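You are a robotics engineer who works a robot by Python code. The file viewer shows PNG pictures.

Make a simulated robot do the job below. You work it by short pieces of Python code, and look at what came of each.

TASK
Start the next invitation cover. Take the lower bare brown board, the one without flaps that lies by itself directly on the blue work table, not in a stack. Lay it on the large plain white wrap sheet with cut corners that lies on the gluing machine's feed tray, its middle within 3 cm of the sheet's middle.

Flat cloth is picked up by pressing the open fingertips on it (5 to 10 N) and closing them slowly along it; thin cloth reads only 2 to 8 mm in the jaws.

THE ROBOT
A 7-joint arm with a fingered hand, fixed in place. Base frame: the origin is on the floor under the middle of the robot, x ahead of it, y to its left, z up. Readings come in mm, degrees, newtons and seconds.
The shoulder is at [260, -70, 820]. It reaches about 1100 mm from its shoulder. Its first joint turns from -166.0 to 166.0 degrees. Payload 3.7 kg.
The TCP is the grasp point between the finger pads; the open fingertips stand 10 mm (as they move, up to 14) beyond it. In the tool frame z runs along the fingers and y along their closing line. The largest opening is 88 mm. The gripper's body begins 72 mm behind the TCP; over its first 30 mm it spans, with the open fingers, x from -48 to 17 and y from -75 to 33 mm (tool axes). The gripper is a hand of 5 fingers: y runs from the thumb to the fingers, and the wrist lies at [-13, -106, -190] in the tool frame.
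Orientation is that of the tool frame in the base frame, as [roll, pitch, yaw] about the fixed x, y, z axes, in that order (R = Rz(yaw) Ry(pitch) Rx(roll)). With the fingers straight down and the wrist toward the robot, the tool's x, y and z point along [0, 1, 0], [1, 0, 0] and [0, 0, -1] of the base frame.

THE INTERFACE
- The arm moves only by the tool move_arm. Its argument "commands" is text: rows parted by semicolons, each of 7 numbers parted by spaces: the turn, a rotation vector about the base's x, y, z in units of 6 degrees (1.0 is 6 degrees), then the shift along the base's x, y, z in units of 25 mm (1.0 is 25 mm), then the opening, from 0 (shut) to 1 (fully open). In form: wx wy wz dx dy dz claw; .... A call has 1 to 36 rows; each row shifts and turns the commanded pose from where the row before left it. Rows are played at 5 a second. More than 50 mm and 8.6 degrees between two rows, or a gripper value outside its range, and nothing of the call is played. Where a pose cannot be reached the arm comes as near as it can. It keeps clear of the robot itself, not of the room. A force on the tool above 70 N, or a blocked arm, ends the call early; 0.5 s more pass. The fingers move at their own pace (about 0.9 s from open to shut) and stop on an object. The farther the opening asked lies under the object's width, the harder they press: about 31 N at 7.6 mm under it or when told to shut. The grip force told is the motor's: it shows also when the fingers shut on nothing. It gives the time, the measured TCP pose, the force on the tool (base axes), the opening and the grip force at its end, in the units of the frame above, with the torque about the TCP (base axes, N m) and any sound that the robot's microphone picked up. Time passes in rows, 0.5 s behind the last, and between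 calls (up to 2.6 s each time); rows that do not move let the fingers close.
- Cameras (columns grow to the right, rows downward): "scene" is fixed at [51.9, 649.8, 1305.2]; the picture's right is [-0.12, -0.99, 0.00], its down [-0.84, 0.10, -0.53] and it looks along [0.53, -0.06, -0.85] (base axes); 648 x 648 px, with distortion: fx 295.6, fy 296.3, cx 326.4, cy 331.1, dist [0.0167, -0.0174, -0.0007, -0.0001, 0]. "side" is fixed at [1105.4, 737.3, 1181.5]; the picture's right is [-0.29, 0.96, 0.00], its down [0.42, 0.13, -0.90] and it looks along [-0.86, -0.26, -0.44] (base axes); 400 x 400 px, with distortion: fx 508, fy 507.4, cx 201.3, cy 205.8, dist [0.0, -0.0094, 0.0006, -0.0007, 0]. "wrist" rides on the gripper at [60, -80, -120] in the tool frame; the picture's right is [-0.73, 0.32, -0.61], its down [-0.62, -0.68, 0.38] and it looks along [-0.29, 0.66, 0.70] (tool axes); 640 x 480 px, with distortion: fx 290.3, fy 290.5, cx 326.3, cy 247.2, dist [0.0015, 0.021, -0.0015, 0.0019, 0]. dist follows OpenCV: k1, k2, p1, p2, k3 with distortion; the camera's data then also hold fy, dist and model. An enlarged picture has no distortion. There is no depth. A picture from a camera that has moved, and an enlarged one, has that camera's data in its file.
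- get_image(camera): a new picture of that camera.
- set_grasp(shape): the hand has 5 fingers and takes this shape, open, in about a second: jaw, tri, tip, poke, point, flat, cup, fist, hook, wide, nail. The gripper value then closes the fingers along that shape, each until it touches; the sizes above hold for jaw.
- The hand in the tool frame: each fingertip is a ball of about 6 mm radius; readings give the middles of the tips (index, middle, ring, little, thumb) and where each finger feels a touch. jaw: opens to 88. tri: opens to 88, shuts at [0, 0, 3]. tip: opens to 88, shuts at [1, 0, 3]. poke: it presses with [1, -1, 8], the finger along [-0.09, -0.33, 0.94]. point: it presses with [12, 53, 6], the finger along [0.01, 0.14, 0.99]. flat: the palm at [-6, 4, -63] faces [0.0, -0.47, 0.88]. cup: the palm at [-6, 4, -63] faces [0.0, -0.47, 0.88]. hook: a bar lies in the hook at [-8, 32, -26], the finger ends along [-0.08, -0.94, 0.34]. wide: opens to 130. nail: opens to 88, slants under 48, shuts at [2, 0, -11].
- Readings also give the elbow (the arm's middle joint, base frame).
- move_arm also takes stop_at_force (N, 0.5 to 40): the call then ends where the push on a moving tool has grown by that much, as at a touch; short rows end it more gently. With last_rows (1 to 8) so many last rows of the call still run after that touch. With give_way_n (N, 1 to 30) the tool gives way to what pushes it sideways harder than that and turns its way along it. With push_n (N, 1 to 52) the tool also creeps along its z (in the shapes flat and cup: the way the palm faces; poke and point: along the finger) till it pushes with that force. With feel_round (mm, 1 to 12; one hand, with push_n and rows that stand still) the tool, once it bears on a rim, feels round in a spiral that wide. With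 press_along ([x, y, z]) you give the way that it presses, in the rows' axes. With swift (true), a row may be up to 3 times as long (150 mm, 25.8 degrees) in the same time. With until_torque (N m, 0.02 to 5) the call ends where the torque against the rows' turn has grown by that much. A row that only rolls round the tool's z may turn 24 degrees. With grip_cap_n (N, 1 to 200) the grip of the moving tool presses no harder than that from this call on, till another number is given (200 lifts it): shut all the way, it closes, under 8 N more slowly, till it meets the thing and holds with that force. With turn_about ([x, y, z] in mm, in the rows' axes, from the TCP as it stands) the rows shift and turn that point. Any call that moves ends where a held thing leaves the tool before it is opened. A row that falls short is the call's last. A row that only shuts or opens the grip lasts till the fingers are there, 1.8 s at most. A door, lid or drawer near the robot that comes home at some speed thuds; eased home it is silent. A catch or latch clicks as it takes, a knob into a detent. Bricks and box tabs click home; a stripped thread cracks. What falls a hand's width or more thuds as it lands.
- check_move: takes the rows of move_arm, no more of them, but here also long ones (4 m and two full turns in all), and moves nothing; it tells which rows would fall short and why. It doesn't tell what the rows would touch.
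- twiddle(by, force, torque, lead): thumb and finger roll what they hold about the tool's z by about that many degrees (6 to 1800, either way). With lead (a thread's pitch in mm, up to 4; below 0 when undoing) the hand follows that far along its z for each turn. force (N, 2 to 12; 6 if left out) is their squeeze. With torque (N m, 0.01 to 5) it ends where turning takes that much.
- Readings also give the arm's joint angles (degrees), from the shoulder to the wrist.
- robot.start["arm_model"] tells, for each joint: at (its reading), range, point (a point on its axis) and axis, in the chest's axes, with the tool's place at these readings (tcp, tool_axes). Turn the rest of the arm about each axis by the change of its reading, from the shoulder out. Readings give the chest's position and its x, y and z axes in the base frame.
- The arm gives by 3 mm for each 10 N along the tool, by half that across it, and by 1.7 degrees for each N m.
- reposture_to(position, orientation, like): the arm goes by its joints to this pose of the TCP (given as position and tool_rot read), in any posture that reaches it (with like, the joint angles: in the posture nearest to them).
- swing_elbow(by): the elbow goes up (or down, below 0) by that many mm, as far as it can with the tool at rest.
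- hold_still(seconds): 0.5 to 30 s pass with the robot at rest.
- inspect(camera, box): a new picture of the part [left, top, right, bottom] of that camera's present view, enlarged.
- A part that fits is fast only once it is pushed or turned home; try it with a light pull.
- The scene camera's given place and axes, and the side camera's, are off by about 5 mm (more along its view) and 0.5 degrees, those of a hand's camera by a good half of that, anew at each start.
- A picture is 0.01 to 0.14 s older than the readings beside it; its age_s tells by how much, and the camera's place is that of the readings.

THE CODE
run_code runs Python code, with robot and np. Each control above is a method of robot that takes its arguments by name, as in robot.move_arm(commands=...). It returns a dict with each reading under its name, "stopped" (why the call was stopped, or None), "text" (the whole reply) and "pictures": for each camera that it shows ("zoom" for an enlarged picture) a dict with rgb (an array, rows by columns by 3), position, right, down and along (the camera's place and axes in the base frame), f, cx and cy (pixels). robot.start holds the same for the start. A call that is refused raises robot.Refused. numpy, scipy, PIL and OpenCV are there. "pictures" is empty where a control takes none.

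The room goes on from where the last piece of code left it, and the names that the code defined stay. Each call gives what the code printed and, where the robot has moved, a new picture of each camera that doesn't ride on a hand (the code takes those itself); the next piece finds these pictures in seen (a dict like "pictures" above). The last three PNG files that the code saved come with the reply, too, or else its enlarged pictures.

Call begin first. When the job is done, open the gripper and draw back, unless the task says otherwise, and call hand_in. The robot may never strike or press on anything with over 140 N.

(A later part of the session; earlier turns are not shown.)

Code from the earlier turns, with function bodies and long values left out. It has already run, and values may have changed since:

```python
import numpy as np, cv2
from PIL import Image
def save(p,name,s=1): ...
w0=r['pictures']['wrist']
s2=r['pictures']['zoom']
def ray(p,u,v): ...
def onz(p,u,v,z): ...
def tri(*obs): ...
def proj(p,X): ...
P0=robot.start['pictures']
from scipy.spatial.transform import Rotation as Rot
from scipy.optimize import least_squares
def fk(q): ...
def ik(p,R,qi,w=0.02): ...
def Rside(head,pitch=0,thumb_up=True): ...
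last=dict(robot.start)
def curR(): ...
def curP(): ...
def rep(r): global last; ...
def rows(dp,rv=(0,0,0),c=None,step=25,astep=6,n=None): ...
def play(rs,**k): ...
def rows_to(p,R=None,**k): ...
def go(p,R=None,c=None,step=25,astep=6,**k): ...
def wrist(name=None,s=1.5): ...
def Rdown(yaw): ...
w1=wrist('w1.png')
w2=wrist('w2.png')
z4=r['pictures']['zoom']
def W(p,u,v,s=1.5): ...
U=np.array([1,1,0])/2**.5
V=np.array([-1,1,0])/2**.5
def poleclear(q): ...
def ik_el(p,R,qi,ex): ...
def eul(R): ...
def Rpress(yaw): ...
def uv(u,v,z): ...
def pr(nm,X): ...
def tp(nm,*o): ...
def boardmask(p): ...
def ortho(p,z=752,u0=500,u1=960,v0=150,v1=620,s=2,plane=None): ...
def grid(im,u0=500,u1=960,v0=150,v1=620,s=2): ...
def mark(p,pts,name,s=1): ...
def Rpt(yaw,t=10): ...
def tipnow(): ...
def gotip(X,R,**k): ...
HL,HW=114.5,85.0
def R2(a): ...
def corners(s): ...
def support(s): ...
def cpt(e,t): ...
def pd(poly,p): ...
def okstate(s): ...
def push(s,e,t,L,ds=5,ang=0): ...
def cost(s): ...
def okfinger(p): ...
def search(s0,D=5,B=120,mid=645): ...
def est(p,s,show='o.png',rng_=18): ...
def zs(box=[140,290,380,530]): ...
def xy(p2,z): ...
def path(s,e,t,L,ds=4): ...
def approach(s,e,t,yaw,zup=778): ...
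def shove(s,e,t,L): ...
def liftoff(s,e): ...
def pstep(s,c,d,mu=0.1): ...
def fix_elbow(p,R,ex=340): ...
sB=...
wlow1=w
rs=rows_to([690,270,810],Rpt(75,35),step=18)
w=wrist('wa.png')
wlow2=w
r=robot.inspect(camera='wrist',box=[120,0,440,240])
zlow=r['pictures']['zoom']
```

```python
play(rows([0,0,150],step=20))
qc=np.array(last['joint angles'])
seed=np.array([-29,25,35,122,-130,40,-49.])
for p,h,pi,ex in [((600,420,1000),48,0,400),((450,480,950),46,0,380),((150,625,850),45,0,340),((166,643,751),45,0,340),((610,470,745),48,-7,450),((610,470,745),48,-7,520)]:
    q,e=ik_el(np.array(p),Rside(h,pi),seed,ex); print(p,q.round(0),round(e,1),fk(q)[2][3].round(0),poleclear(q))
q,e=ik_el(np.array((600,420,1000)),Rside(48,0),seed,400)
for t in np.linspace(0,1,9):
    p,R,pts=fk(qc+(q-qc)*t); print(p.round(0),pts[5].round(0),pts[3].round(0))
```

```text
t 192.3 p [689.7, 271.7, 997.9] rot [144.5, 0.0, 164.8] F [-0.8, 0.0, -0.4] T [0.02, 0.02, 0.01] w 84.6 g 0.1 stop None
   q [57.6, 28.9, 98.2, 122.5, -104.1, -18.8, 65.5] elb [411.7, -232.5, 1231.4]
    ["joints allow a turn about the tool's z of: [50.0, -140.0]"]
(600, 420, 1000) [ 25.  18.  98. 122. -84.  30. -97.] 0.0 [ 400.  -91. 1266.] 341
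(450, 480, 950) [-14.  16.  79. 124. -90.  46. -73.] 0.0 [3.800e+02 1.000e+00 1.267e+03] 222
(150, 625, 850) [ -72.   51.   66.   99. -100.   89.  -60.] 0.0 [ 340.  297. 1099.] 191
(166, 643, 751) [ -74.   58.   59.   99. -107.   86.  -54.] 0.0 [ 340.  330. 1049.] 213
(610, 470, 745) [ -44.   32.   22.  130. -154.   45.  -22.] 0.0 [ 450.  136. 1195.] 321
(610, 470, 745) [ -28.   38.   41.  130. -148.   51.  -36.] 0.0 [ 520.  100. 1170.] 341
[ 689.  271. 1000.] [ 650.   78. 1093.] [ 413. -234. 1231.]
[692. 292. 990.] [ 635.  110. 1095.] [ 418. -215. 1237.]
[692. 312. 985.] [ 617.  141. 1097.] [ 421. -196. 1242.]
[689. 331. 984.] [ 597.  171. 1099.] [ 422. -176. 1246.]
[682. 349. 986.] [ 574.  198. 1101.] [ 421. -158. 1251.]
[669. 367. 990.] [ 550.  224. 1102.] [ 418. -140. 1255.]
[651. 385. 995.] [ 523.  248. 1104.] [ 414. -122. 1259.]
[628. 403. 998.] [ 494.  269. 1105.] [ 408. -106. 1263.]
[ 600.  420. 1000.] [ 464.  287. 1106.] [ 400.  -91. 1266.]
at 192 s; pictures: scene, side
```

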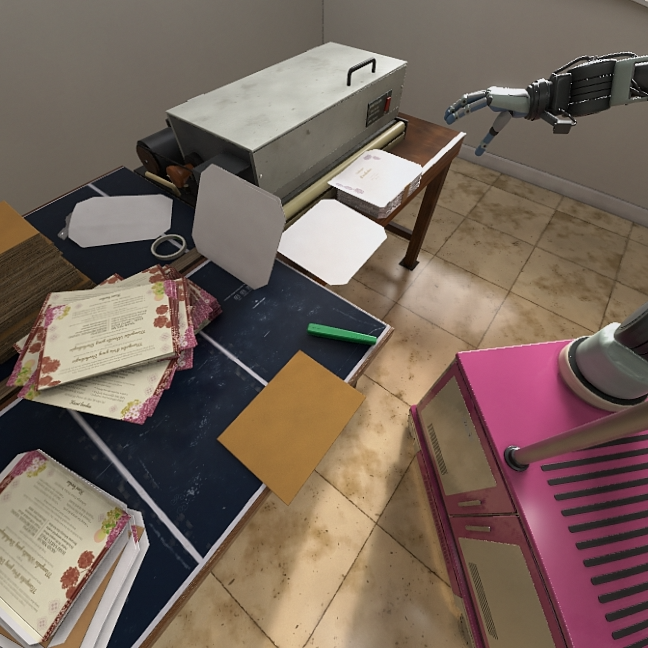

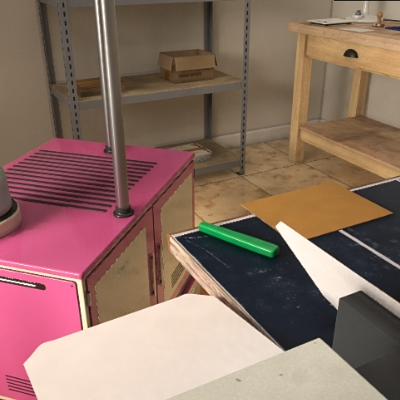

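```python
rep(robot.reposture_to(position=[600,420,1000],orientation=eul(Rside(48,0)),like=[float(x) for x in q]))
wt=wrist('wa.png')
go([450,490,920],Rside(45,0),step=20); print('pole',poleclear(last['joint angles']))
for c in (0.0,0.15,0.3,0.45):
    play(rows([0,0,0],c=c,n=3)); print(c,last['fingertips'])
```

```text
t 196.2 p [600.5, 419.9, 1000.8] rot [-90.1, 0.0, -42.2] F [-0.1, -0.4, -0.2] T [0.01, 0.02, 0.02] w 84.6 g 0.1 stop None
   q [25.9, 16.6, 98.0, 122.1, -82.8, 29.5, -97.4] elb [395.0, -90.9, 1268.2]
t 198.6 p [449.1, 489.8, 918.7] rot [-90.2, 0.1, -44.9] F [-0.3, 0.0, -0.7] T [0.05, 0.0, 0.01] w 84.6 g 0.0 stop None
   q [-20.9, 20.8, 74.0, 125.2, -95.6, 50.4, -67.6] elb [411.7, 30.6, 1251.9]
    ["joints allow a turn about the tool's z of: [90.0, -160.0]"]
pole 228
t 202.4 p [448.9, 490.3, 918.9] rot [-90.1, 0.0, -44.8] F [0.0, -0.4, 0.5] T [0.01, 0.0, -0.01] w 0.1 g 31.1 stop None
   q [-20.9, 20.8, 74.0, 125.1, -95.6, 50.4, -67.6] elb [411.7, 30.6, 1251.9]
    ['mean force: [-0.02, -0.02, 0.08]', "joints allow a turn about the tool's z of: [90.0, -160.0]"]
0.0 [[5.3, -1.2, 1.3], [-8.8, 1.7, 2.9], [-22.2, 1.7, 0.3], [-36.2, 3.8, -10.4], [-1.2, 3.1, 0.6]]
t 203.8 p [448.9, 490.3, 918.9] rot [-90.1, 0.0, -44.5] F [-0.7, 0.2, -0.6] T [0.03, 0.01, 0.02] w 11.1 g 0.1 stop None
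   q [-20.9, 20.8, 74.0, 125.1, -95.6, 50.4, -67.6] elb [411.7, 30.6, 1251.9]
    ['mean force: [0.28, 0.02, -0.09]', "joints allow a turn about the tool's z of: [90.0, -160.0]"]
0.15 [[4.2, 11.7, 3.9], [-9.5, 13.1, 3.3], [-22.6, 13.3, -0.1], [-35.8, 14.1, -10.5], [0.7, -13.0, 2.7]]
t 205.0 p [448.9, 490.3, 918.9] rot [-90.1, 0.0, -44.6] F [0.2, -0.6, -0.1] T [-0.02, 0.01, 0.04] w 24.3 g 0.1 stop None
   q [-20.9, 20.8, 74.0, 125.1, -95.6, 50.4, -67.6] elb [411.7, 30.6, 1251.9]
    ['mean force: [0.13, -0.27, 0.11]', "joints allow a turn about the tool's z of: [90.0, -160.0]"]
0.3 [[5.0, 18.9, 4.3], [-8.9, 19.7, 3.2], [-23.3, 20.6, 0.3], [-35.2, 20.7, -11.1], [-0.2, -20.0, 2.4]]
t 206.2 p [448.9, 490.3, 918.9] rot [-90.1, 0.0, -44.6] F [1.0, 0.0, -1.0] T [-0.01, 0.01, 0.0] w 38.5 g 0.0 stop None
   q [-20.9, 20.8, 74.0, 125.1, -95.6, 50.4, -67.6] elb [411.7, 30.6, 1251.9]
    ['mean force: [0.09, 0.14, 0.06]', "joints allow a turn about the tool's z of: [90.0, -160.0]"]
0.45 [[4.3, 26.0, 5.0], [-10.0, 25.9, 3.1], [-23.4, 25.4, -0.2], [-34.7, 28.0, -10.3], [-0.2, -26.7, 3.1]]
at 206 s; pictures: scene, side, wa.png
```

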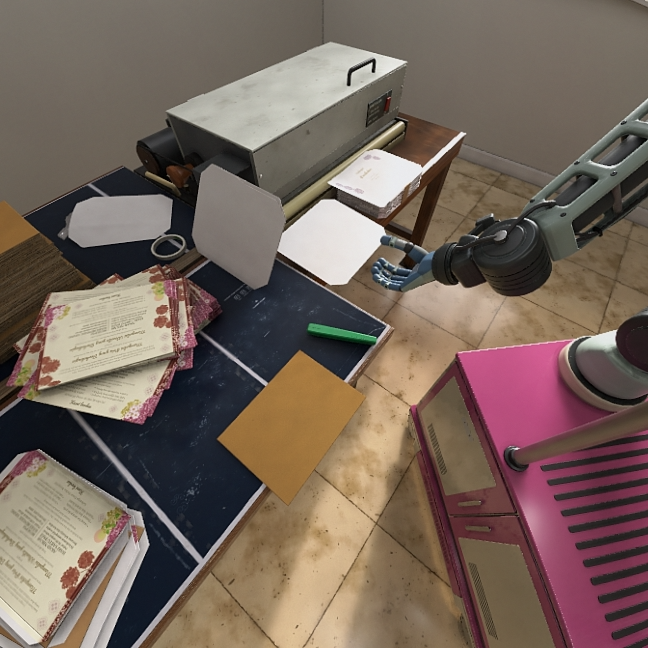

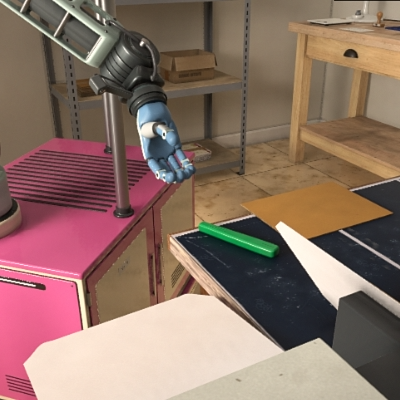

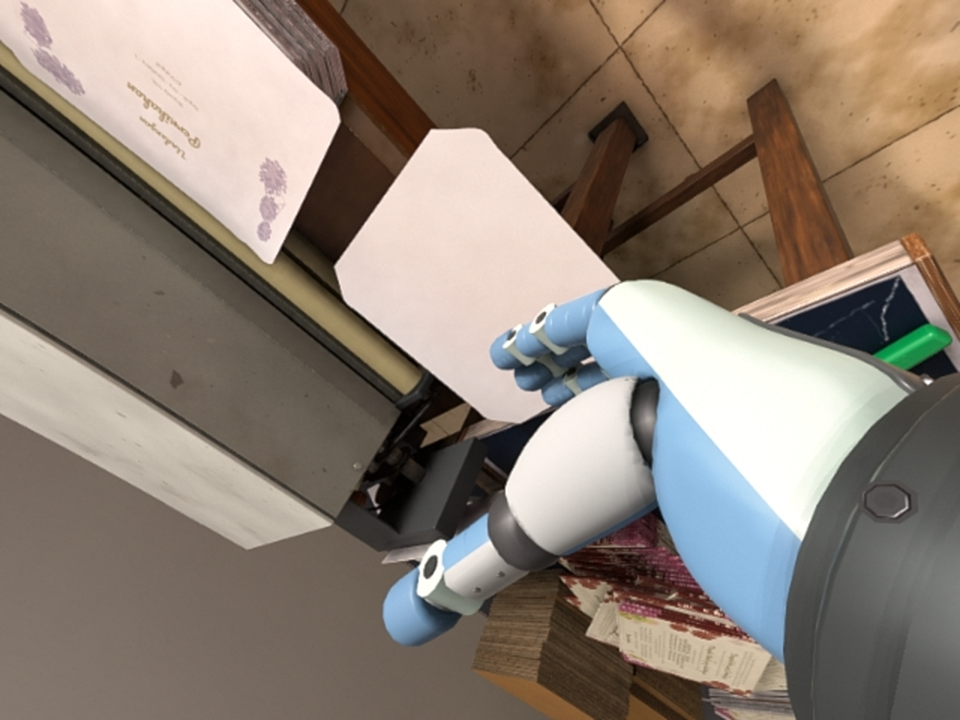

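```python
for tgt in (uv(600,150,900),uv(540,260,870),uv(515,335,830)):
    go(tgt,Rside(45,0),step=18); pc=poleclear(last['joint angles']); print('pole',pc)
    if pc<150: break
wg=wrist('wa.png')
```

```text
t 208.8 p [318.8, 529.8, 900.8] rot [-89.9, -0.3, -45.1] F [-1.0, 0.3, -0.1] T [-0.03, -0.02, 0.0] w 38.5 g 0.1 stop None
   q [-45.7, 29.0, 68.5, 119.5, -93.2, 68.3, -61.2] elb [397.8, 127.5, 1220.9]
    ["joints allow a turn about the tool's z of: [90.0, -150.0]"]
pole 163
t 210.9 p [201.2, 566.9, 868.2] rot [-89.9, 0.3, -45.2] F [-0.3, 0.9, -0.2] T [-0.01, 0.01, 0.01] w 38.5 g 0.2 stop None
   q [-65.7, 38.7, 63.1, 110.7, -93.8, 80.2, -55.8] elb [351.1, 225.5, 1172.7]
    ["joints allow a turn about the tool's z of: [140.0, -100.0]"]
pole 146
at 211 s; pictures: scene, side, wa.png
```

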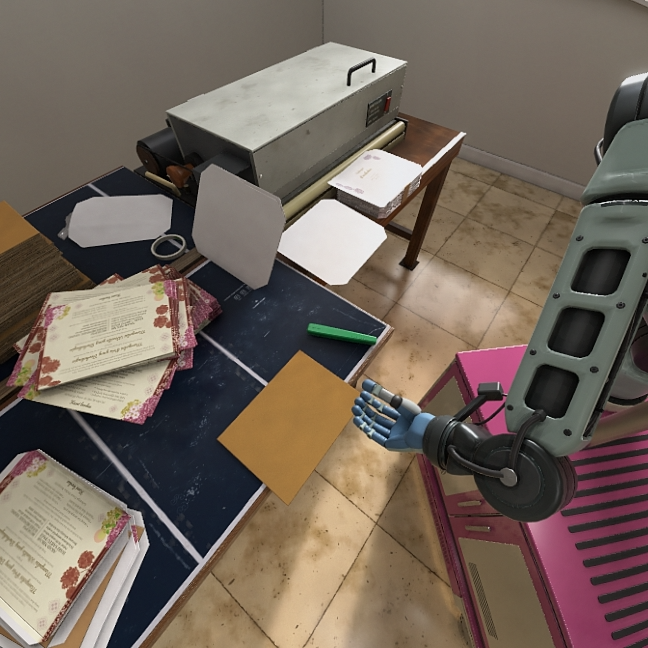

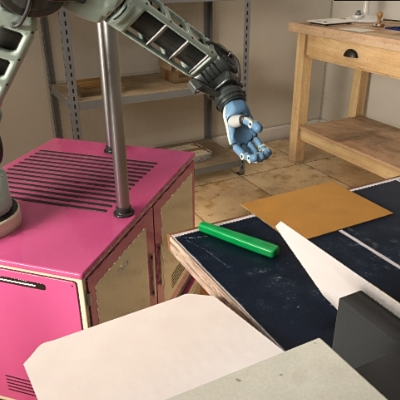

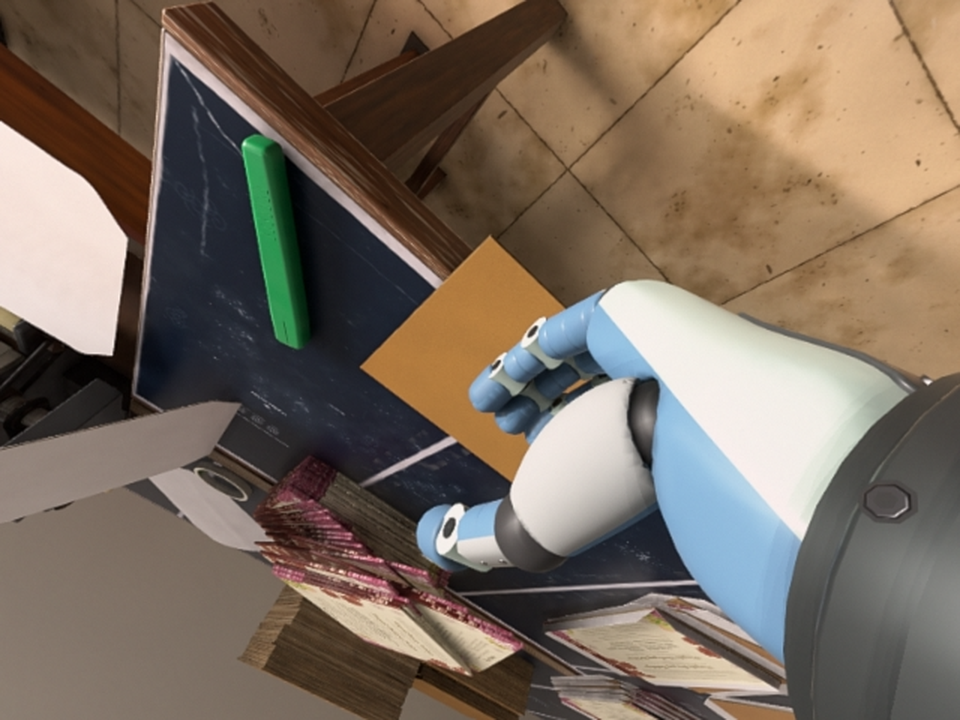

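```python
pr('near right',onz(*W(wg,490,236),752)); pr('far right',onz(*W(wg,360,367),752)); pr('table edge',onz(*W(wg,455,268),750)); pr('table corner',onz(*W(wg,163,12),750))
go(uv(520,335,830),Rside(45,0),step=15); print('pole',poleclear(last['joint angles']))
go(uv(520,335,752),Rside(45,0),step=12,stop_at_force=4); print('pole',poleclear(last['joint angles']))
wg2=wrist('wa.png')
sB=est(zs(),sB)
```

```text
near right [233. 548. 752.] U 552.7 V 222.7
far right [355. 671. 752.] U 725.9 V 223.6
table edge [258. 571. 750.] U 586.0 V 221.8
table corner [384. 454. 750.] U 592.0 V 49.6
t 212.4 p [129.0, 603.7, 832.9] rot [-89.9, 0.2, -45.2] F [-0.5, -0.2, -0.3] T [-0.03, -0.03, -0.03] w 38.5 g 0.1 stop None
   q [-77.1, 46.8, 58.6, 101.4, -95.9, 85.0, -54.8] elb [303.2, 283.1, 1122.5]
    ["joints allow a turn about the tool's z of: [140.0, -80.0]"]
pole 161
t 216.0 p [130.4, 602.9, 749.4] rot [-90.3, 0.0, -44.7] F [0.0, 0.1, 0.6] T [-0.02, 0.03, -0.02] w 38.5 g 0.1 stop None
   q [-79.1, 53.1, 54.8, 103.5, -101.3, 84.1, -48.3] elb [301.2, 317.9, 1081.5]
    ["joints allow a turn about the tool's z of: [140.0, -80.0]"]
pole 179
board [639.2 336.7 -89.4] {'far': 24, 'near': 24, 'left': 24, 'right': 24}
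at 216 s; pictures: scene, side, wa.png, o.png
```

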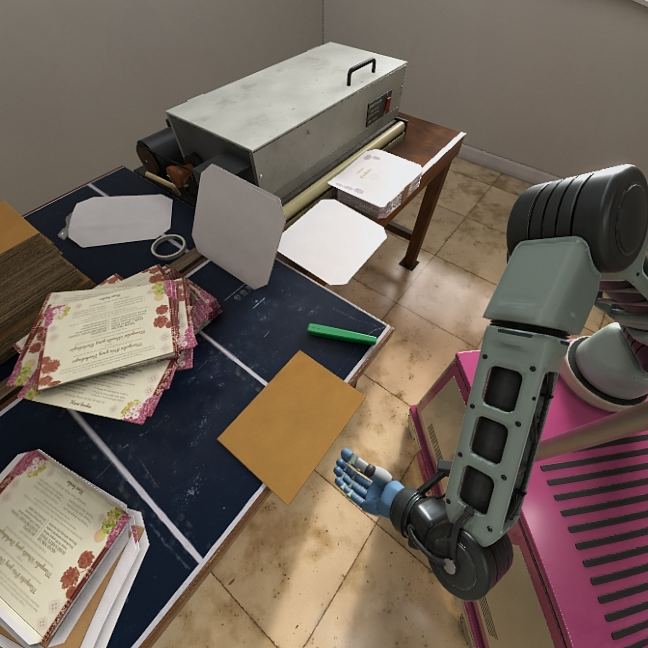

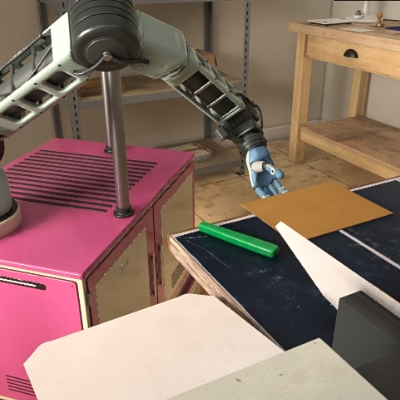

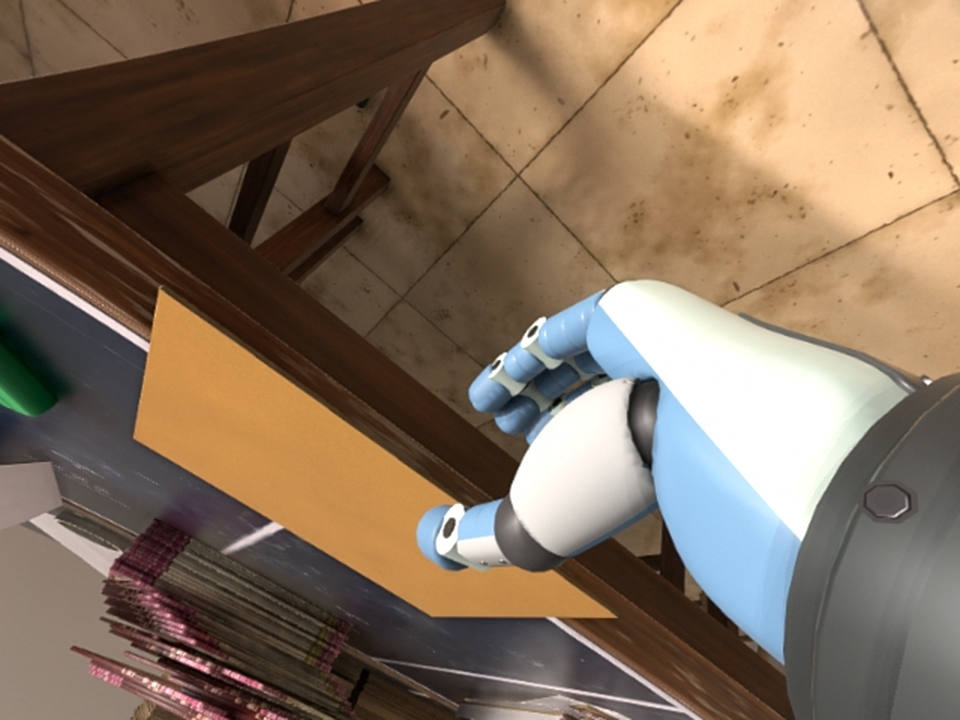

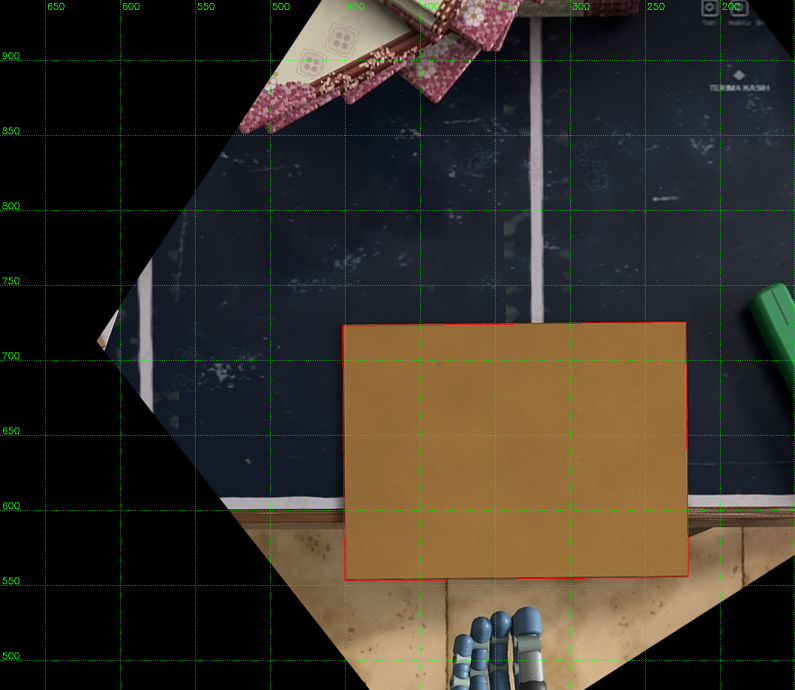

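```python
go(uv(545,335,752),Rside(45,0),step=6,stop_at_force=3)
go(uv(572,335,752),Rside(45,0),step=4,stop_at_force=3); pr('tcp',curP())
play(rows([0,0,0],c=0.3,n=2)+rows([0,0,0],c=0.18,n=2)); pr('tcp',curP()); print(last['fingertips'])
wg3=wrist('wa.png')
sB=est(zs(),sB)
```

```text
t 217.5 p [148.8, 623.8, 751.3] rot [-90.0, 0.0, -44.9] F [0.2, -0.4, 0.5] T [-0.02, 0.01, 0.03] w 38.5 g 0.0 stop None
   q [-78.0, 53.3, 53.8, 101.5, -102.2, 82.4, -50.5] elb [307.4, 315.0, 1079.8]
    ["joints allow a turn about the tool's z of: [140.0, -90.0]"]
t 219.3 p [168.8, 641.5, 751.4] rot [-90.1, -0.1, -44.9] F [0.0, -0.5, 0.5] T [0.02, -0.02, -0.02] w 38.5 g 0.1 stop None
   q [-76.3, 53.9, 53.6, 99.8, -103.3, 81.0, -52.7] elb [319.9, 317.0, 1073.4]
    ["joints allow a turn about the tool's z of: [150.0, -100.0]"]
tcp [169. 642. 751.] U 573.0 V 334.2
t 220.8 p [168.8, 641.4, 751.4] rot [-90.0, -0.1, -44.9] F [-0.4, 0.8, 0.4] T [-0.04, -0.03, -0.01] w 16.1 g 0.0 stop None
   q [-76.3, 53.9, 53.6, 99.8, -103.3, 81.0, -52.7] elb [319.9, 317.0, 1073.4]
    ['mean force: [0.07, -0.09, 0.17]', "joints allow a turn about the tool's z of: [150.0, -100.0]"]
tcp [169. 641. 751.] U 572.9 V 334.2
[[4.6, 15.2, 3.0], [-9.9, 14.2, 3.0], [-23.2, 14.3, -0.2], [-36.1, 15.8, -9.8], [-0.2, -12.8, 2.1]]
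board [639.2 336.6 -89.5] {'far': 24, 'near': 24, 'left': 24, 'right': 20}
at 221 s; pictures: scene, side, wa.png, o.png
```

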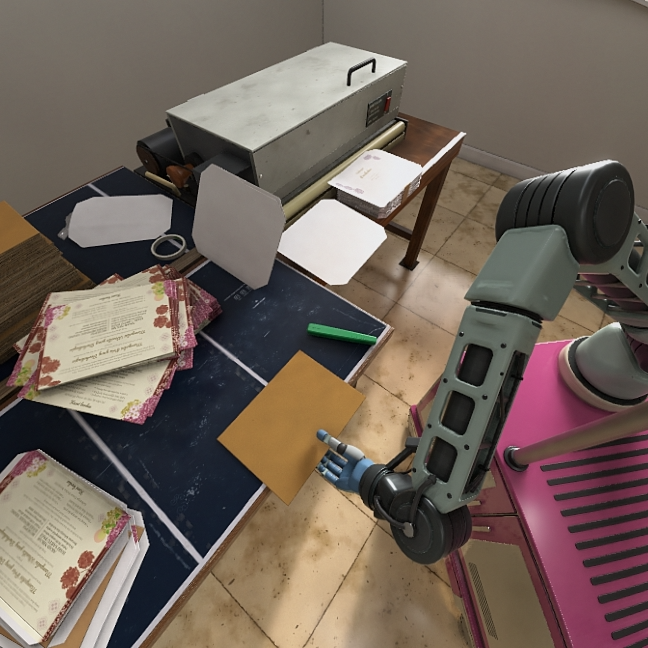

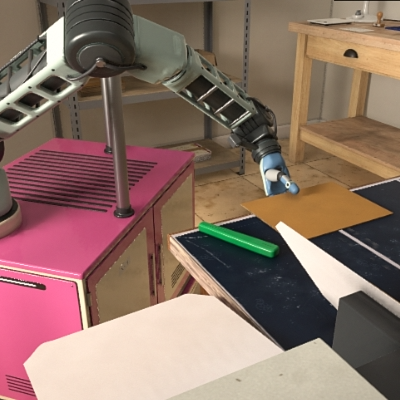

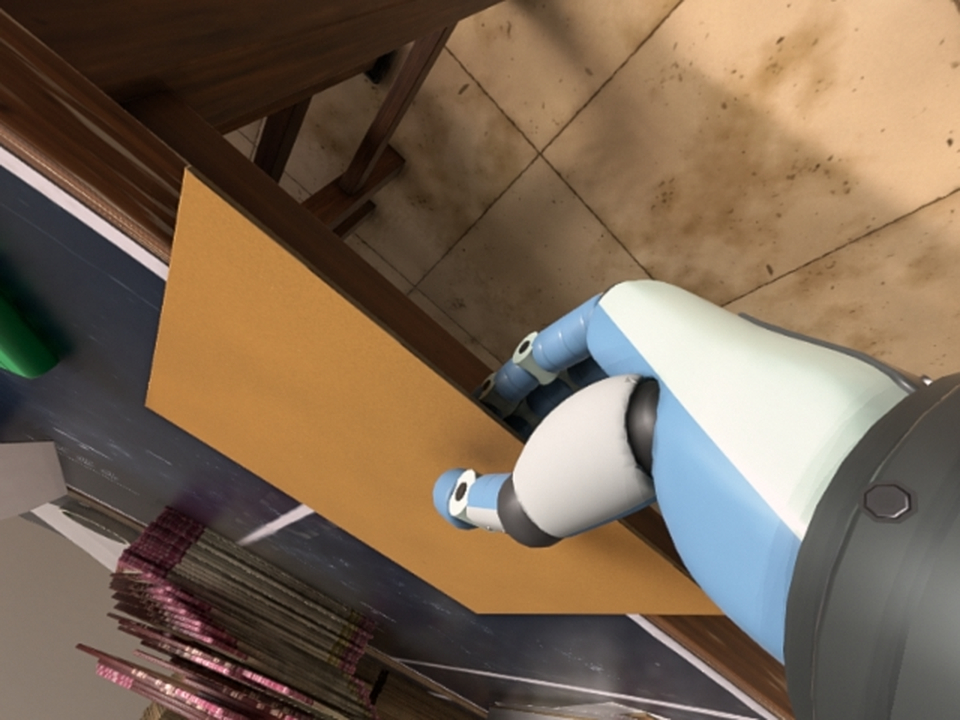

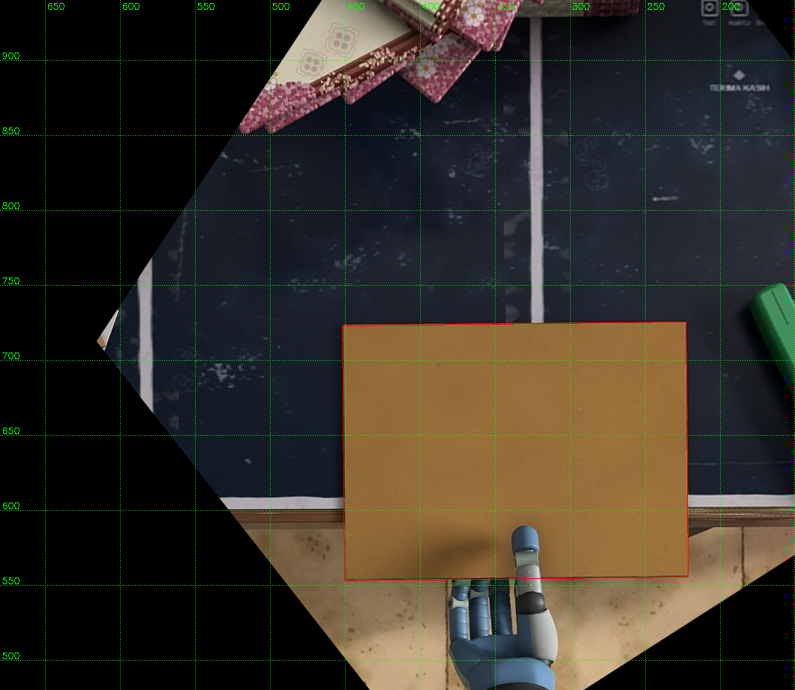

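```python
play(rows([0,0,0],c=0.12,n=2)+rows([0,0,0],c=0.06,n=2)+rows([0,0,0],c=0.0,n=4),grip_cap_n=16); print(last['fingertips'])
wg4=wrist('wa.png')
play(rows([0,0,15],step=2.5)+rows([0,0,0],n=3)); print(last['fingertips'])
wg5=wrist('wb.png')
r=robot.inspect(camera='side',box=[230,140,400,280]); sz=r['pictures']['zoom']; save(sz,'s3.png',2)
```

```text
t 223.0 p [168.8, 641.2, 751.7] rot [-90.0, -0.2, -45.2] F [0.0, -0.7, 1.8] T [-0.05, -0.11, -0.03] w 6.0 g 16.4 stop None
   q [-76.3, 53.9, 53.6, 99.8, -103.3, 81.1, -52.8] elb [319.2, 318.2, 1073.5]
    ['mean force: [0.27, 0.0, 0.73]', 'touch: [[4.5, 1.5, 1.8], [-9.5, 1.5, 1.4], [-22.7, 1.6, 0.3], [-34.7, 2.2, -10.6], [-0.8, -0.8, 0.8]]', "joints allow a turn about the tool's z of: [150.0, -100.0]"]
[[3.9, 6.1, 2.4], [-9.1, 6.7, 2.1], [-23.2, 5.8, 0.7], [-35.3, 6.7, -9.9], [-0.4, -3.5, 1.1]]
t 224.9 p [168.1, 641.7, 765.7] rot [-90.0, 0.0, -45.0] F [0.6, 0.1, -0.2] T [-0.01, -0.01, -0.02] w 4.6 g 16.0 stop None
   q [-76.1, 52.7, 54.1, 99.5, -102.1, 81.0, -53.9] elb [320.9, 316.6, 1082.5]
    ['mean force: [0.06, 0.36, -0.56]', 'touch: [[4.8, 3.7, 3.2], [-8.6, 2.5, 0.8], [-23.8, -0.1, 0.1], -, [0.3, 1.2, 1.2]]', "joints allow a turn about the tool's z of: [150.0, -90.0]"]
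[[4.9, 6.9, 2.9], [-9.1, 6.7, 2.1], [-24.6, 4.4, -0.2], [-36.4, 6.3, -10.2], [1.0, -2.4, 1.1]]
at 225 s; pictures: scene, side, wa.png, wb.png, s3.png
```

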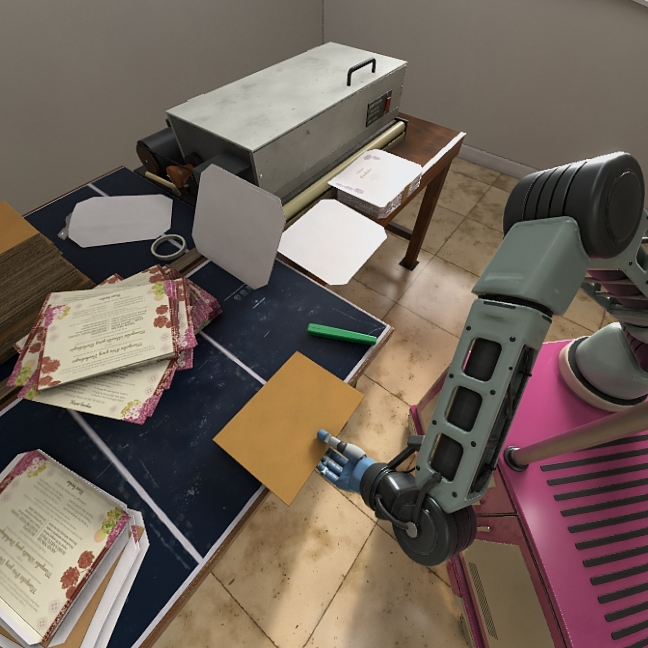

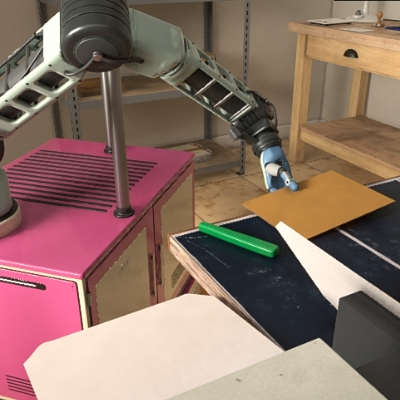

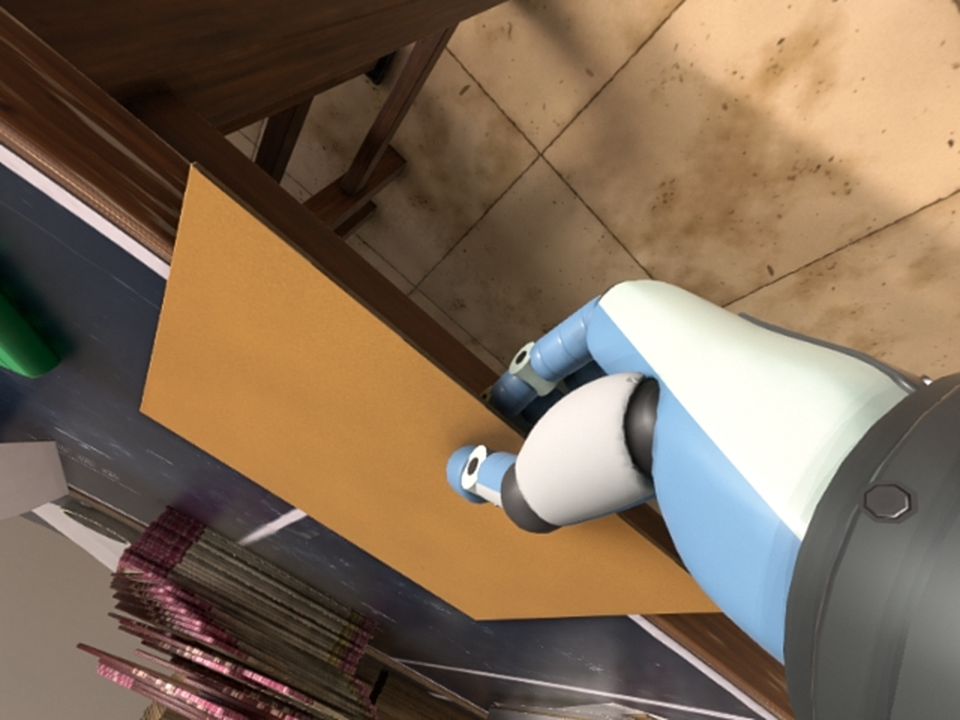

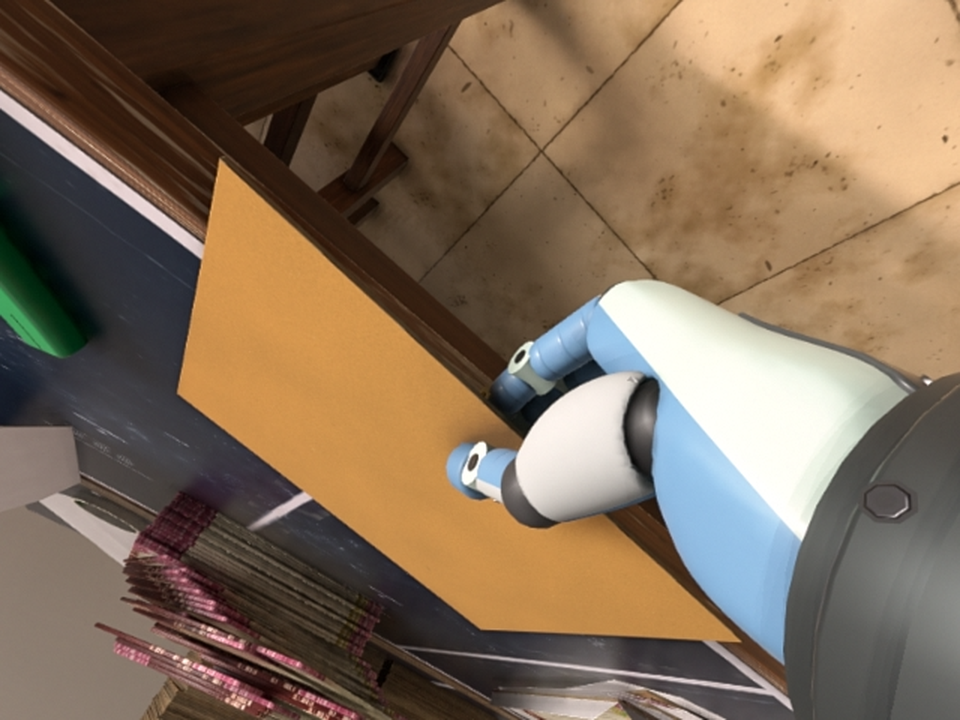

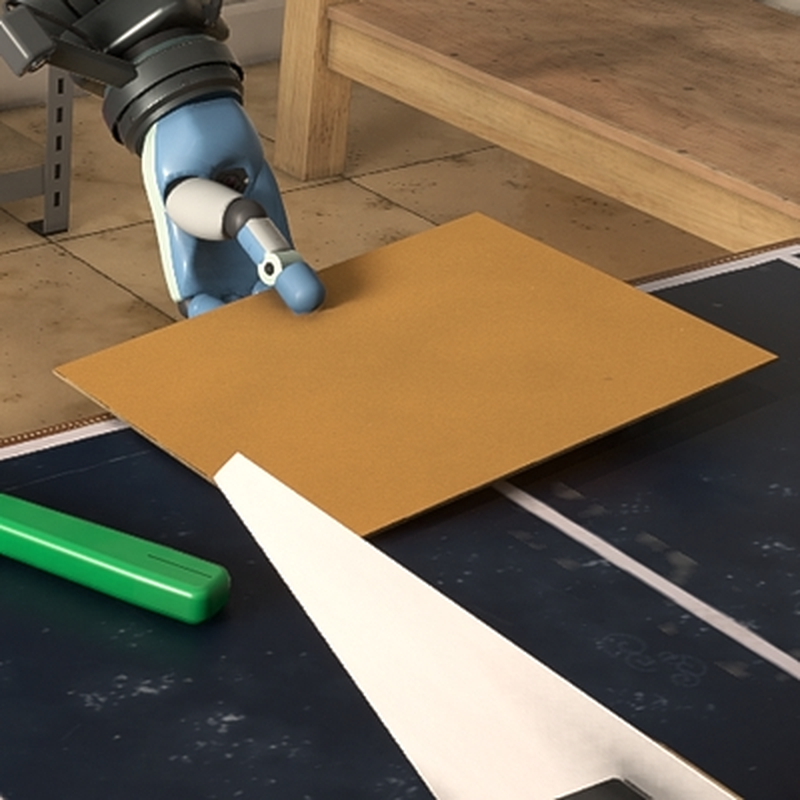

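```python
# board frame: a = along its long side (to the right), b = across (away from hand), n = up
def projN(p,X):
    X=X-p['position']; c=np.stack([X@p['right'],X@p['down'],X@p['along']],-1)
    x=c[...,0]/c[...,2];y=c[...,1]/c[...,2]
    if 'dist' in p:
        k1,k2,p1,p2,k3=p['dist'];r2=x*x+y*y;d=1+k1*r2+k2*r2*r2
        x,y=x*d+2*p1*x*y+p2*(r2+2*x*x),y*d+p1*(r2+2*y*y)+2*p2*x*y
    return np.stack([p['cx']+p['f']*x,p['cy']+p.get('fy',p['f'])*y],-1)
BC=np.array([[-HL,-HW,0],[HL,-HW,0],[HL,HW,0],[-HL,HW,0]])
def fit3(ps,Rb,tb,rngs=(30,14,6),show=None):
    for rg in rngs:
        obs=[]
        for p in ps:
            hsv=cv2.cvtColor(cv2.GaussianBlur(p['rgb'],(3,3),0),cv2.COLOR_RGB2HSV).astype(float)
            m=((hsv[...,0]>=13)&(hsv[...,0]<=23)&(hsv[...,1]>128)&(hsv[...,2]>105)).astype(np.float32)
            cen=projN(p,tb)
            for i in range(4):
                a,b=BC[i],BC[(i+1)%4]
                for t in np.linspace(0.06,0.94,20):
                    X=a+(b-a)*t; q=projN(p,tb+np.array([X,X+(b-a)*0.01])@Rb.T); d=q[1]-q[0]; n=np.array([-d[1],d[0]])/np.linalg.norm(d)
                    if n@(q[0]-cen)<0:n=-n
                    ts=np.arange(-rg,rg,0.5); P=(q[0]+ts[:,None]*n).astype(np.float32)
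                    if P.min()<1 or P[:,0].max()>m.shape[1]-2 or P[:,1].max()>m.shape[0]-2: continue
                    v=cv2.remap(m,P[None,:,0].copy(),P[None,:,1].copy(),cv2.INTER_LINEAR)[0]
                    if v[:4].mean()<0.9: continue
                    j=np.argmax(v<0.5)
                    if j>0: obs.append((p,X,n,q[0]+n*(ts[j]-0.25)))
        groups=[(p,np.array([o[1] for o in obs if o[0] is p]),np.array([o[2] for o in obs if o[0] is p]),np.array([o[3] for o in obs if o[0] is p])) for p in ps if any(o[0] is p for o in obs)]
        def f(x):
            R=Rot.from_rotvec(x[:3]/100).as_matrix()@Rb; t=tb+x[3:]
            return np.concatenate([((projN(p,t+X@R.T)-Q)*N).sum(1)*np.linalg.norm(tb-p['position'])/p['f'] for p,X,N,Q in groups])
        sol=least_squares(f,np.zeros(6),loss='cauchy',f_scale=rg/6); x=sol.x
        Rb=Rot.from_rotvec(x[:3]/100).as_matrix()@Rb; tb=tb+x[3:]
    print('fit n',len(sol.fun),'med',np.median(abs(sol.fun)).round(2),[len(g[1]) for g in groups])
    if show:
        ims=[]
        for p in ps:
            im=p['rgb'].copy(); L=np.concatenate([BC[i]+(BC[(i+1)%4]-BC[i])*np.linspace(0,1,20)[:,None] for i in range(4)])
            cv2.polylines(im,[projN(p,tb+L@Rb.T).round().astype(np.int32)],True,(255,0,0),1); ims.append(cv2.resize(im,(int(im.shape[1]*480/im.shape[0]),480)))
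        Image.fromarray(np.hstack(ims)).save(show)
    return Rb,tb
def inhand(Rb,tb):
    R=curR(); Rh=R.T@Rb; th=R.T@(tb-curP())
    print('centre in tool',th.round(1),'tilt(rotvec vs nominal)',np.degrees(Rot.from_matrix(Rh@RH0.T).as_rotvec()).round(1))
    print('corners',[(round(X@U),round(X@V),round(X[2])) for X in tb+BC@Rb.T])
    return Rh,th
RH0=np.c_[[1,0,0],[0,0,1],[0,-1,0]].astype(float)
def zoom_at(cam,X,half):
    c=proj(P0[cam],X); n=648 if cam=='scene' else 400
    l=int(np.clip(c[0]-half,0,n-2*half)); t=int(np.clip(c[1]-half,0,n-2*half))
    return robot.inspect(camera=cam,box=[l,t,l+2*half,t+2*half])['pictures']['zoom']
def look(Rh,th,side=True):
    Rb=curR()@Rh; tb=curP()+curR()@th
    ps=[wrist(),zoom_at('scene',tb,110)]+([zoom_at('side',tb,110)] if side else [])
    Rb,tb=fit3(ps,Rb,tb,show='f.png'); return inhand(Rb,tb)
play(rows([0,0,35],step=4)+rows([0,0,0],n=3))
Rh,th=look(Rot.from_euler('z',5,degrees=True).as_matrix()@RH0,np.array([-2,0,65.]))
rep(robot.hold_still(seconds=3))
Rh,th=look(Rh,th)
```

```text
t 227.4 p [168.0, 641.5, 800.9] rot [-90.0, 0.0, -45.0] F [-0.5, 0.3, -1.1] T [-0.01, 0.03, 0.03] w 3.5 g 16.6 stop None
   q [-75.1, 50.2, 56.0, 98.8, -100.0, 81.4, -56.8] elb [323.8, 301.8, 1099.0]
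    ['mean force: [0.22, 0.13, -0.63]', 'touch: [[5.4, 3.1, 3.5], [-8.1, 2.5, 2.8], [-22.8, -1.3, 1.0], -, [0.3, 0.2, 1.2]]', "joints allow a turn about the tool's z of: [160.0, -90.0]"]
fit n 225 med 0.57 [76, 76, 73]
centre in tool [-2.9  7.2 66.3] tilt(rotvec vs nominal) [-7.4 -1.6  5.9]
corners [(552, 449, 816), (557, 221, 793), (725, 227, 771), (721, 454, 795)]
t 230.4 p [168.0, 641.6, 800.9] rot [-90.1, -0.1, -45.0] F [0.5, 0.4, -0.3] T [-0.03, 0.02, 0.0] w 3.9 g 16.3 stop None
   q [-75.1, 50.2, 56.0, 98.8, -100.0, 81.4, -56.8] elb [323.8, 301.8, 1099.0]
    ['mean force: [0.06, 0.09, -0.64]', 'touch: [[5.4, 2.9, 2.8], [-8.8, 1.6, 3.7], [-22.3, 0.3, 0.9], -, [1.4, 0.0, 1.8]]']
fit n 227 med 0.6 [77, 76, 74]
centre in tool [-1.7  7.3 66.4] tilt(rotvec vs nominal) [-7.2 -0.5  5.7]
corners [(554, 449, 815), (555, 221, 793), (723, 224, 772), (723, 452, 794)]
at 230 s; pictures: scene, side, f.png
```

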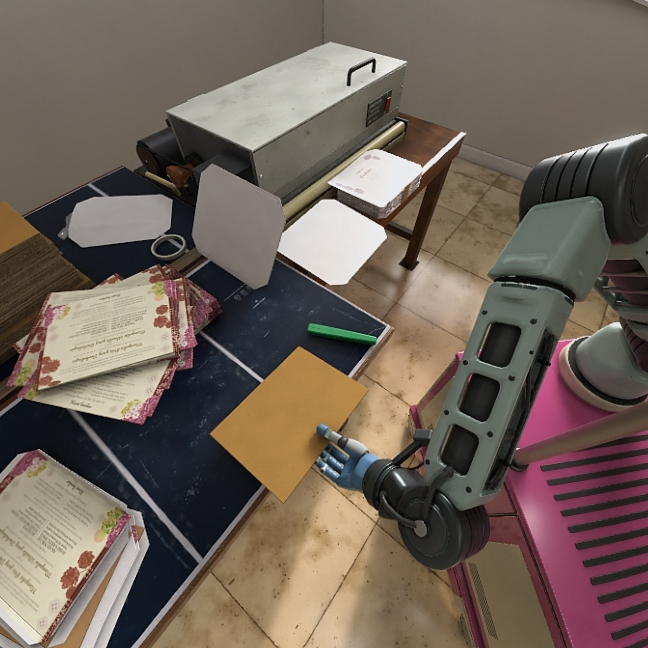

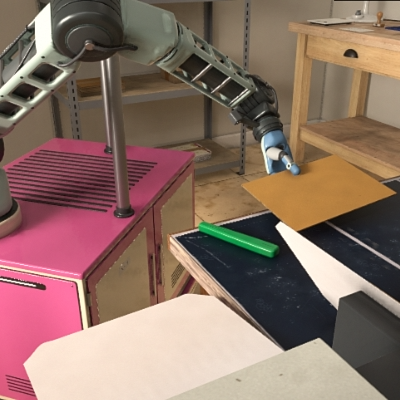

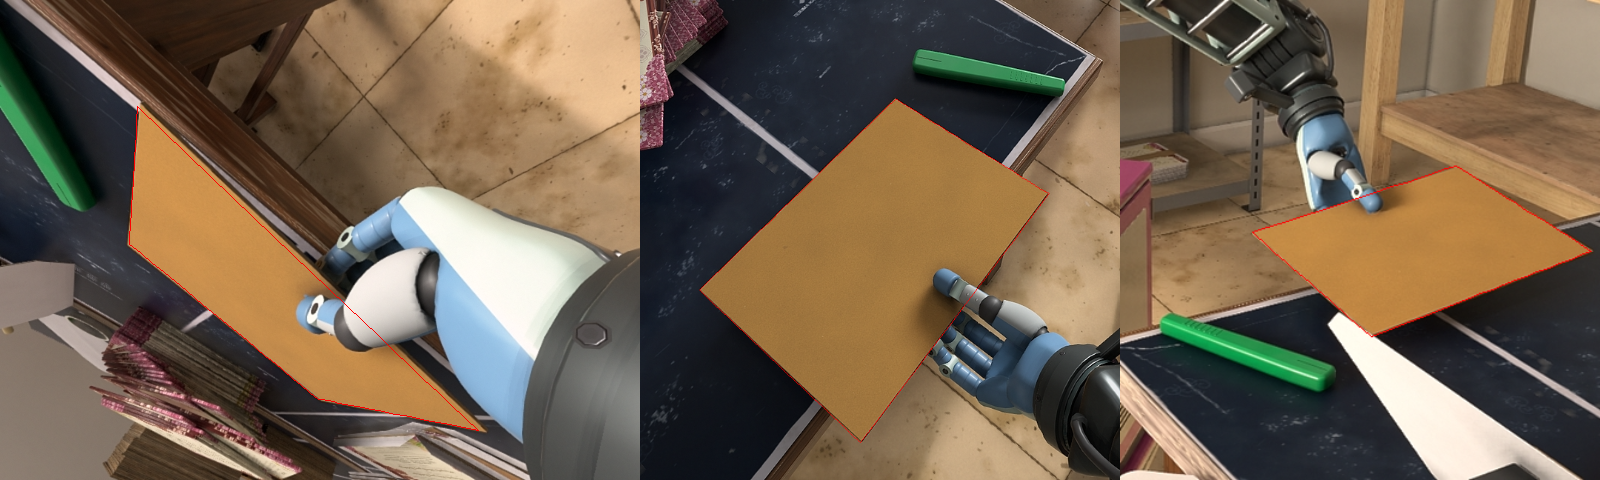

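```python
S={}
S['nr1']=tri((s2,53,310),(w0,325,208),W(w1,460,505),W(w2,333,412),W(wt,483,129),W(wlow2,350,399),W(wlow1,458,476))
S['nr2']=tri((s2,31,336),(w0,331,193),W(w2,378,431),W(wt,431,129),W(wlow2,405,424),W(wlow1,487,471))
S['nl1']=tri((s2,245,242),(w0,198,207),W(w1,300,358),W(w2,236,193),W(wlow2,159,181),W(wlow1,147,258))
S['nl2']=tri((s2,281,244),(w0,168,183),W(w1,300,318),W(w2,257,166),W(wlow2,174,169),W(wlow1,132,212))
S['fl1']=tri((w0,144,54),W(w1,408,236),W(w2,416,168),W(wt,520,423),W(wlow1,268,188))
S['fl2']=tri((w0,164,43),W(w1,439,241),W(w2,443,186),W(wt,486,418))
S['fr1']=tri((z4,266,77),(w0,291,89),W(wt,344,301))
S['fr2']=tri((z4,336,75),(w0,308,108),W(wt,335,265),W(wlow2,490,389),W(wlow1,485,370))
for a,b in S.items(): print(a,b)
Q=np.array([b[0] for b in S.values()]); SC=Q.mean(0); nS=np.linalg.svd(Q-SC)[2][2]; nS*=np.sign(nS[2]); print(SC,nS,np.degrees(np.arccos(nS[2])),((Q-SC)@nS).round(1))
aS=(S['nr1'][0]-S['nl1'][0])+(S['fr1'][0]-S['fl2'][0]); aS-=nS*(aS@nS); aS/=np.linalg.norm(aS); bS=np.cross(nS,aS); RS=np.c_[aS,bS,nS]
print(np.degrees(np.arctan2(bS[1],bS[0])),((Q-SC)@RS).round(1))
def Rfor(Rb): return Rb@Rh.T
def Rboard(head,noseup):
    h=np.radians(head); return Rot.from_euler('z',h-np.pi/2).as_matrix()@Rot.from_euler('x',noseup,degrees=True).as_matrix()
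go(uv(590,335,850),Rfor(Rboard(45,4)),step=5,astep=1.2)
Rh,th=look(Rh,th)
```

```text
nr1 (array([687.9, 394.3, 742.8]), [2.2, 3.2, 0.4, 1.4, 1.8, 0.6, 0.4])
nr2 (array([728.3, 396.8, 745.5]), [3.1, 1.3, 2.1, 1.3, 1.2, 1.0])
nl1 (array([532.3, 536.3, 742.5]), [1.0, 0.3, 1.4, 0.9, 1.8, 1.4])
nl2 (array([530.2, 576.2, 745.7]), [0.9, 1.7, 0.6, 1.6, 1.0, 1.3])
fl1 (array([646.2, 703.6, 766.7]), [0.8, 1.9, 1.0, 2.0, 1.3])
fl2 (array([685.1, 706.4, 770.4]), [0.6, 0.4, 3.6, 3.4])
fr1 (array([847.8, 568.9, 765. ]), [2.2, 0.9, 1.6])
fr2 (array([847.1, 525.2, 763.9]), [3.9, 1.0, 0.5, 1.4, 4.0])
[688.1125 550.9625 755.3125] [-0.06641306 -0.08678512  0.99401089] 6.273874203404363 [ 1.2  1.  -1.1 -1.3  0.9  1.7 -2.5  0.2]
48.63789367320375 [[ 103.4 -118.4    1.2]
 [ 132.   -89.7    1. ]
 [-107.3 -114.7   -1.1]
 [-135.2  -85.9   -1.3]
 [-132.3   87.6    0.9]
 [-105.   115.6    1.7]
 [ 108.   119.3   -2.5]
 [ 136.4   86.2    0.2]]
t 232.9 p [181.2, 655.3, 851.8] rot [-78.7, -5.7, -46.2] F [-0.4, 0.0, -1.2] T [-0.03, 0.0, -0.03] w 3.9 g 15.8 stop None
   q [-78.3, 47.9, 51.5, 96.6, -104.5, 87.6, -61.3] elb [299.6, 294.1, 1113.9]
    ['touch: [[5.6, 3.7, 3.3], [-8.8, 1.8, 2.9], [-22.1, -0.7, 1.2], -, [1.0, -0.2, 0.9]]', "joints allow a turn about the tool's z of: [90.0, -80.0]"]
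fit n 221 med 0.68 [75, 74, 72]
centre in tool [-0.4  7.7 65.5] tilt(rotvec vs nominal) [-7.1 -0.8  5.9]
corners [(572, 449, 851), (573, 220, 851), (743, 221, 863), (741, 450, 863)]
at 233 s; pictures: scene, side, f.png
```

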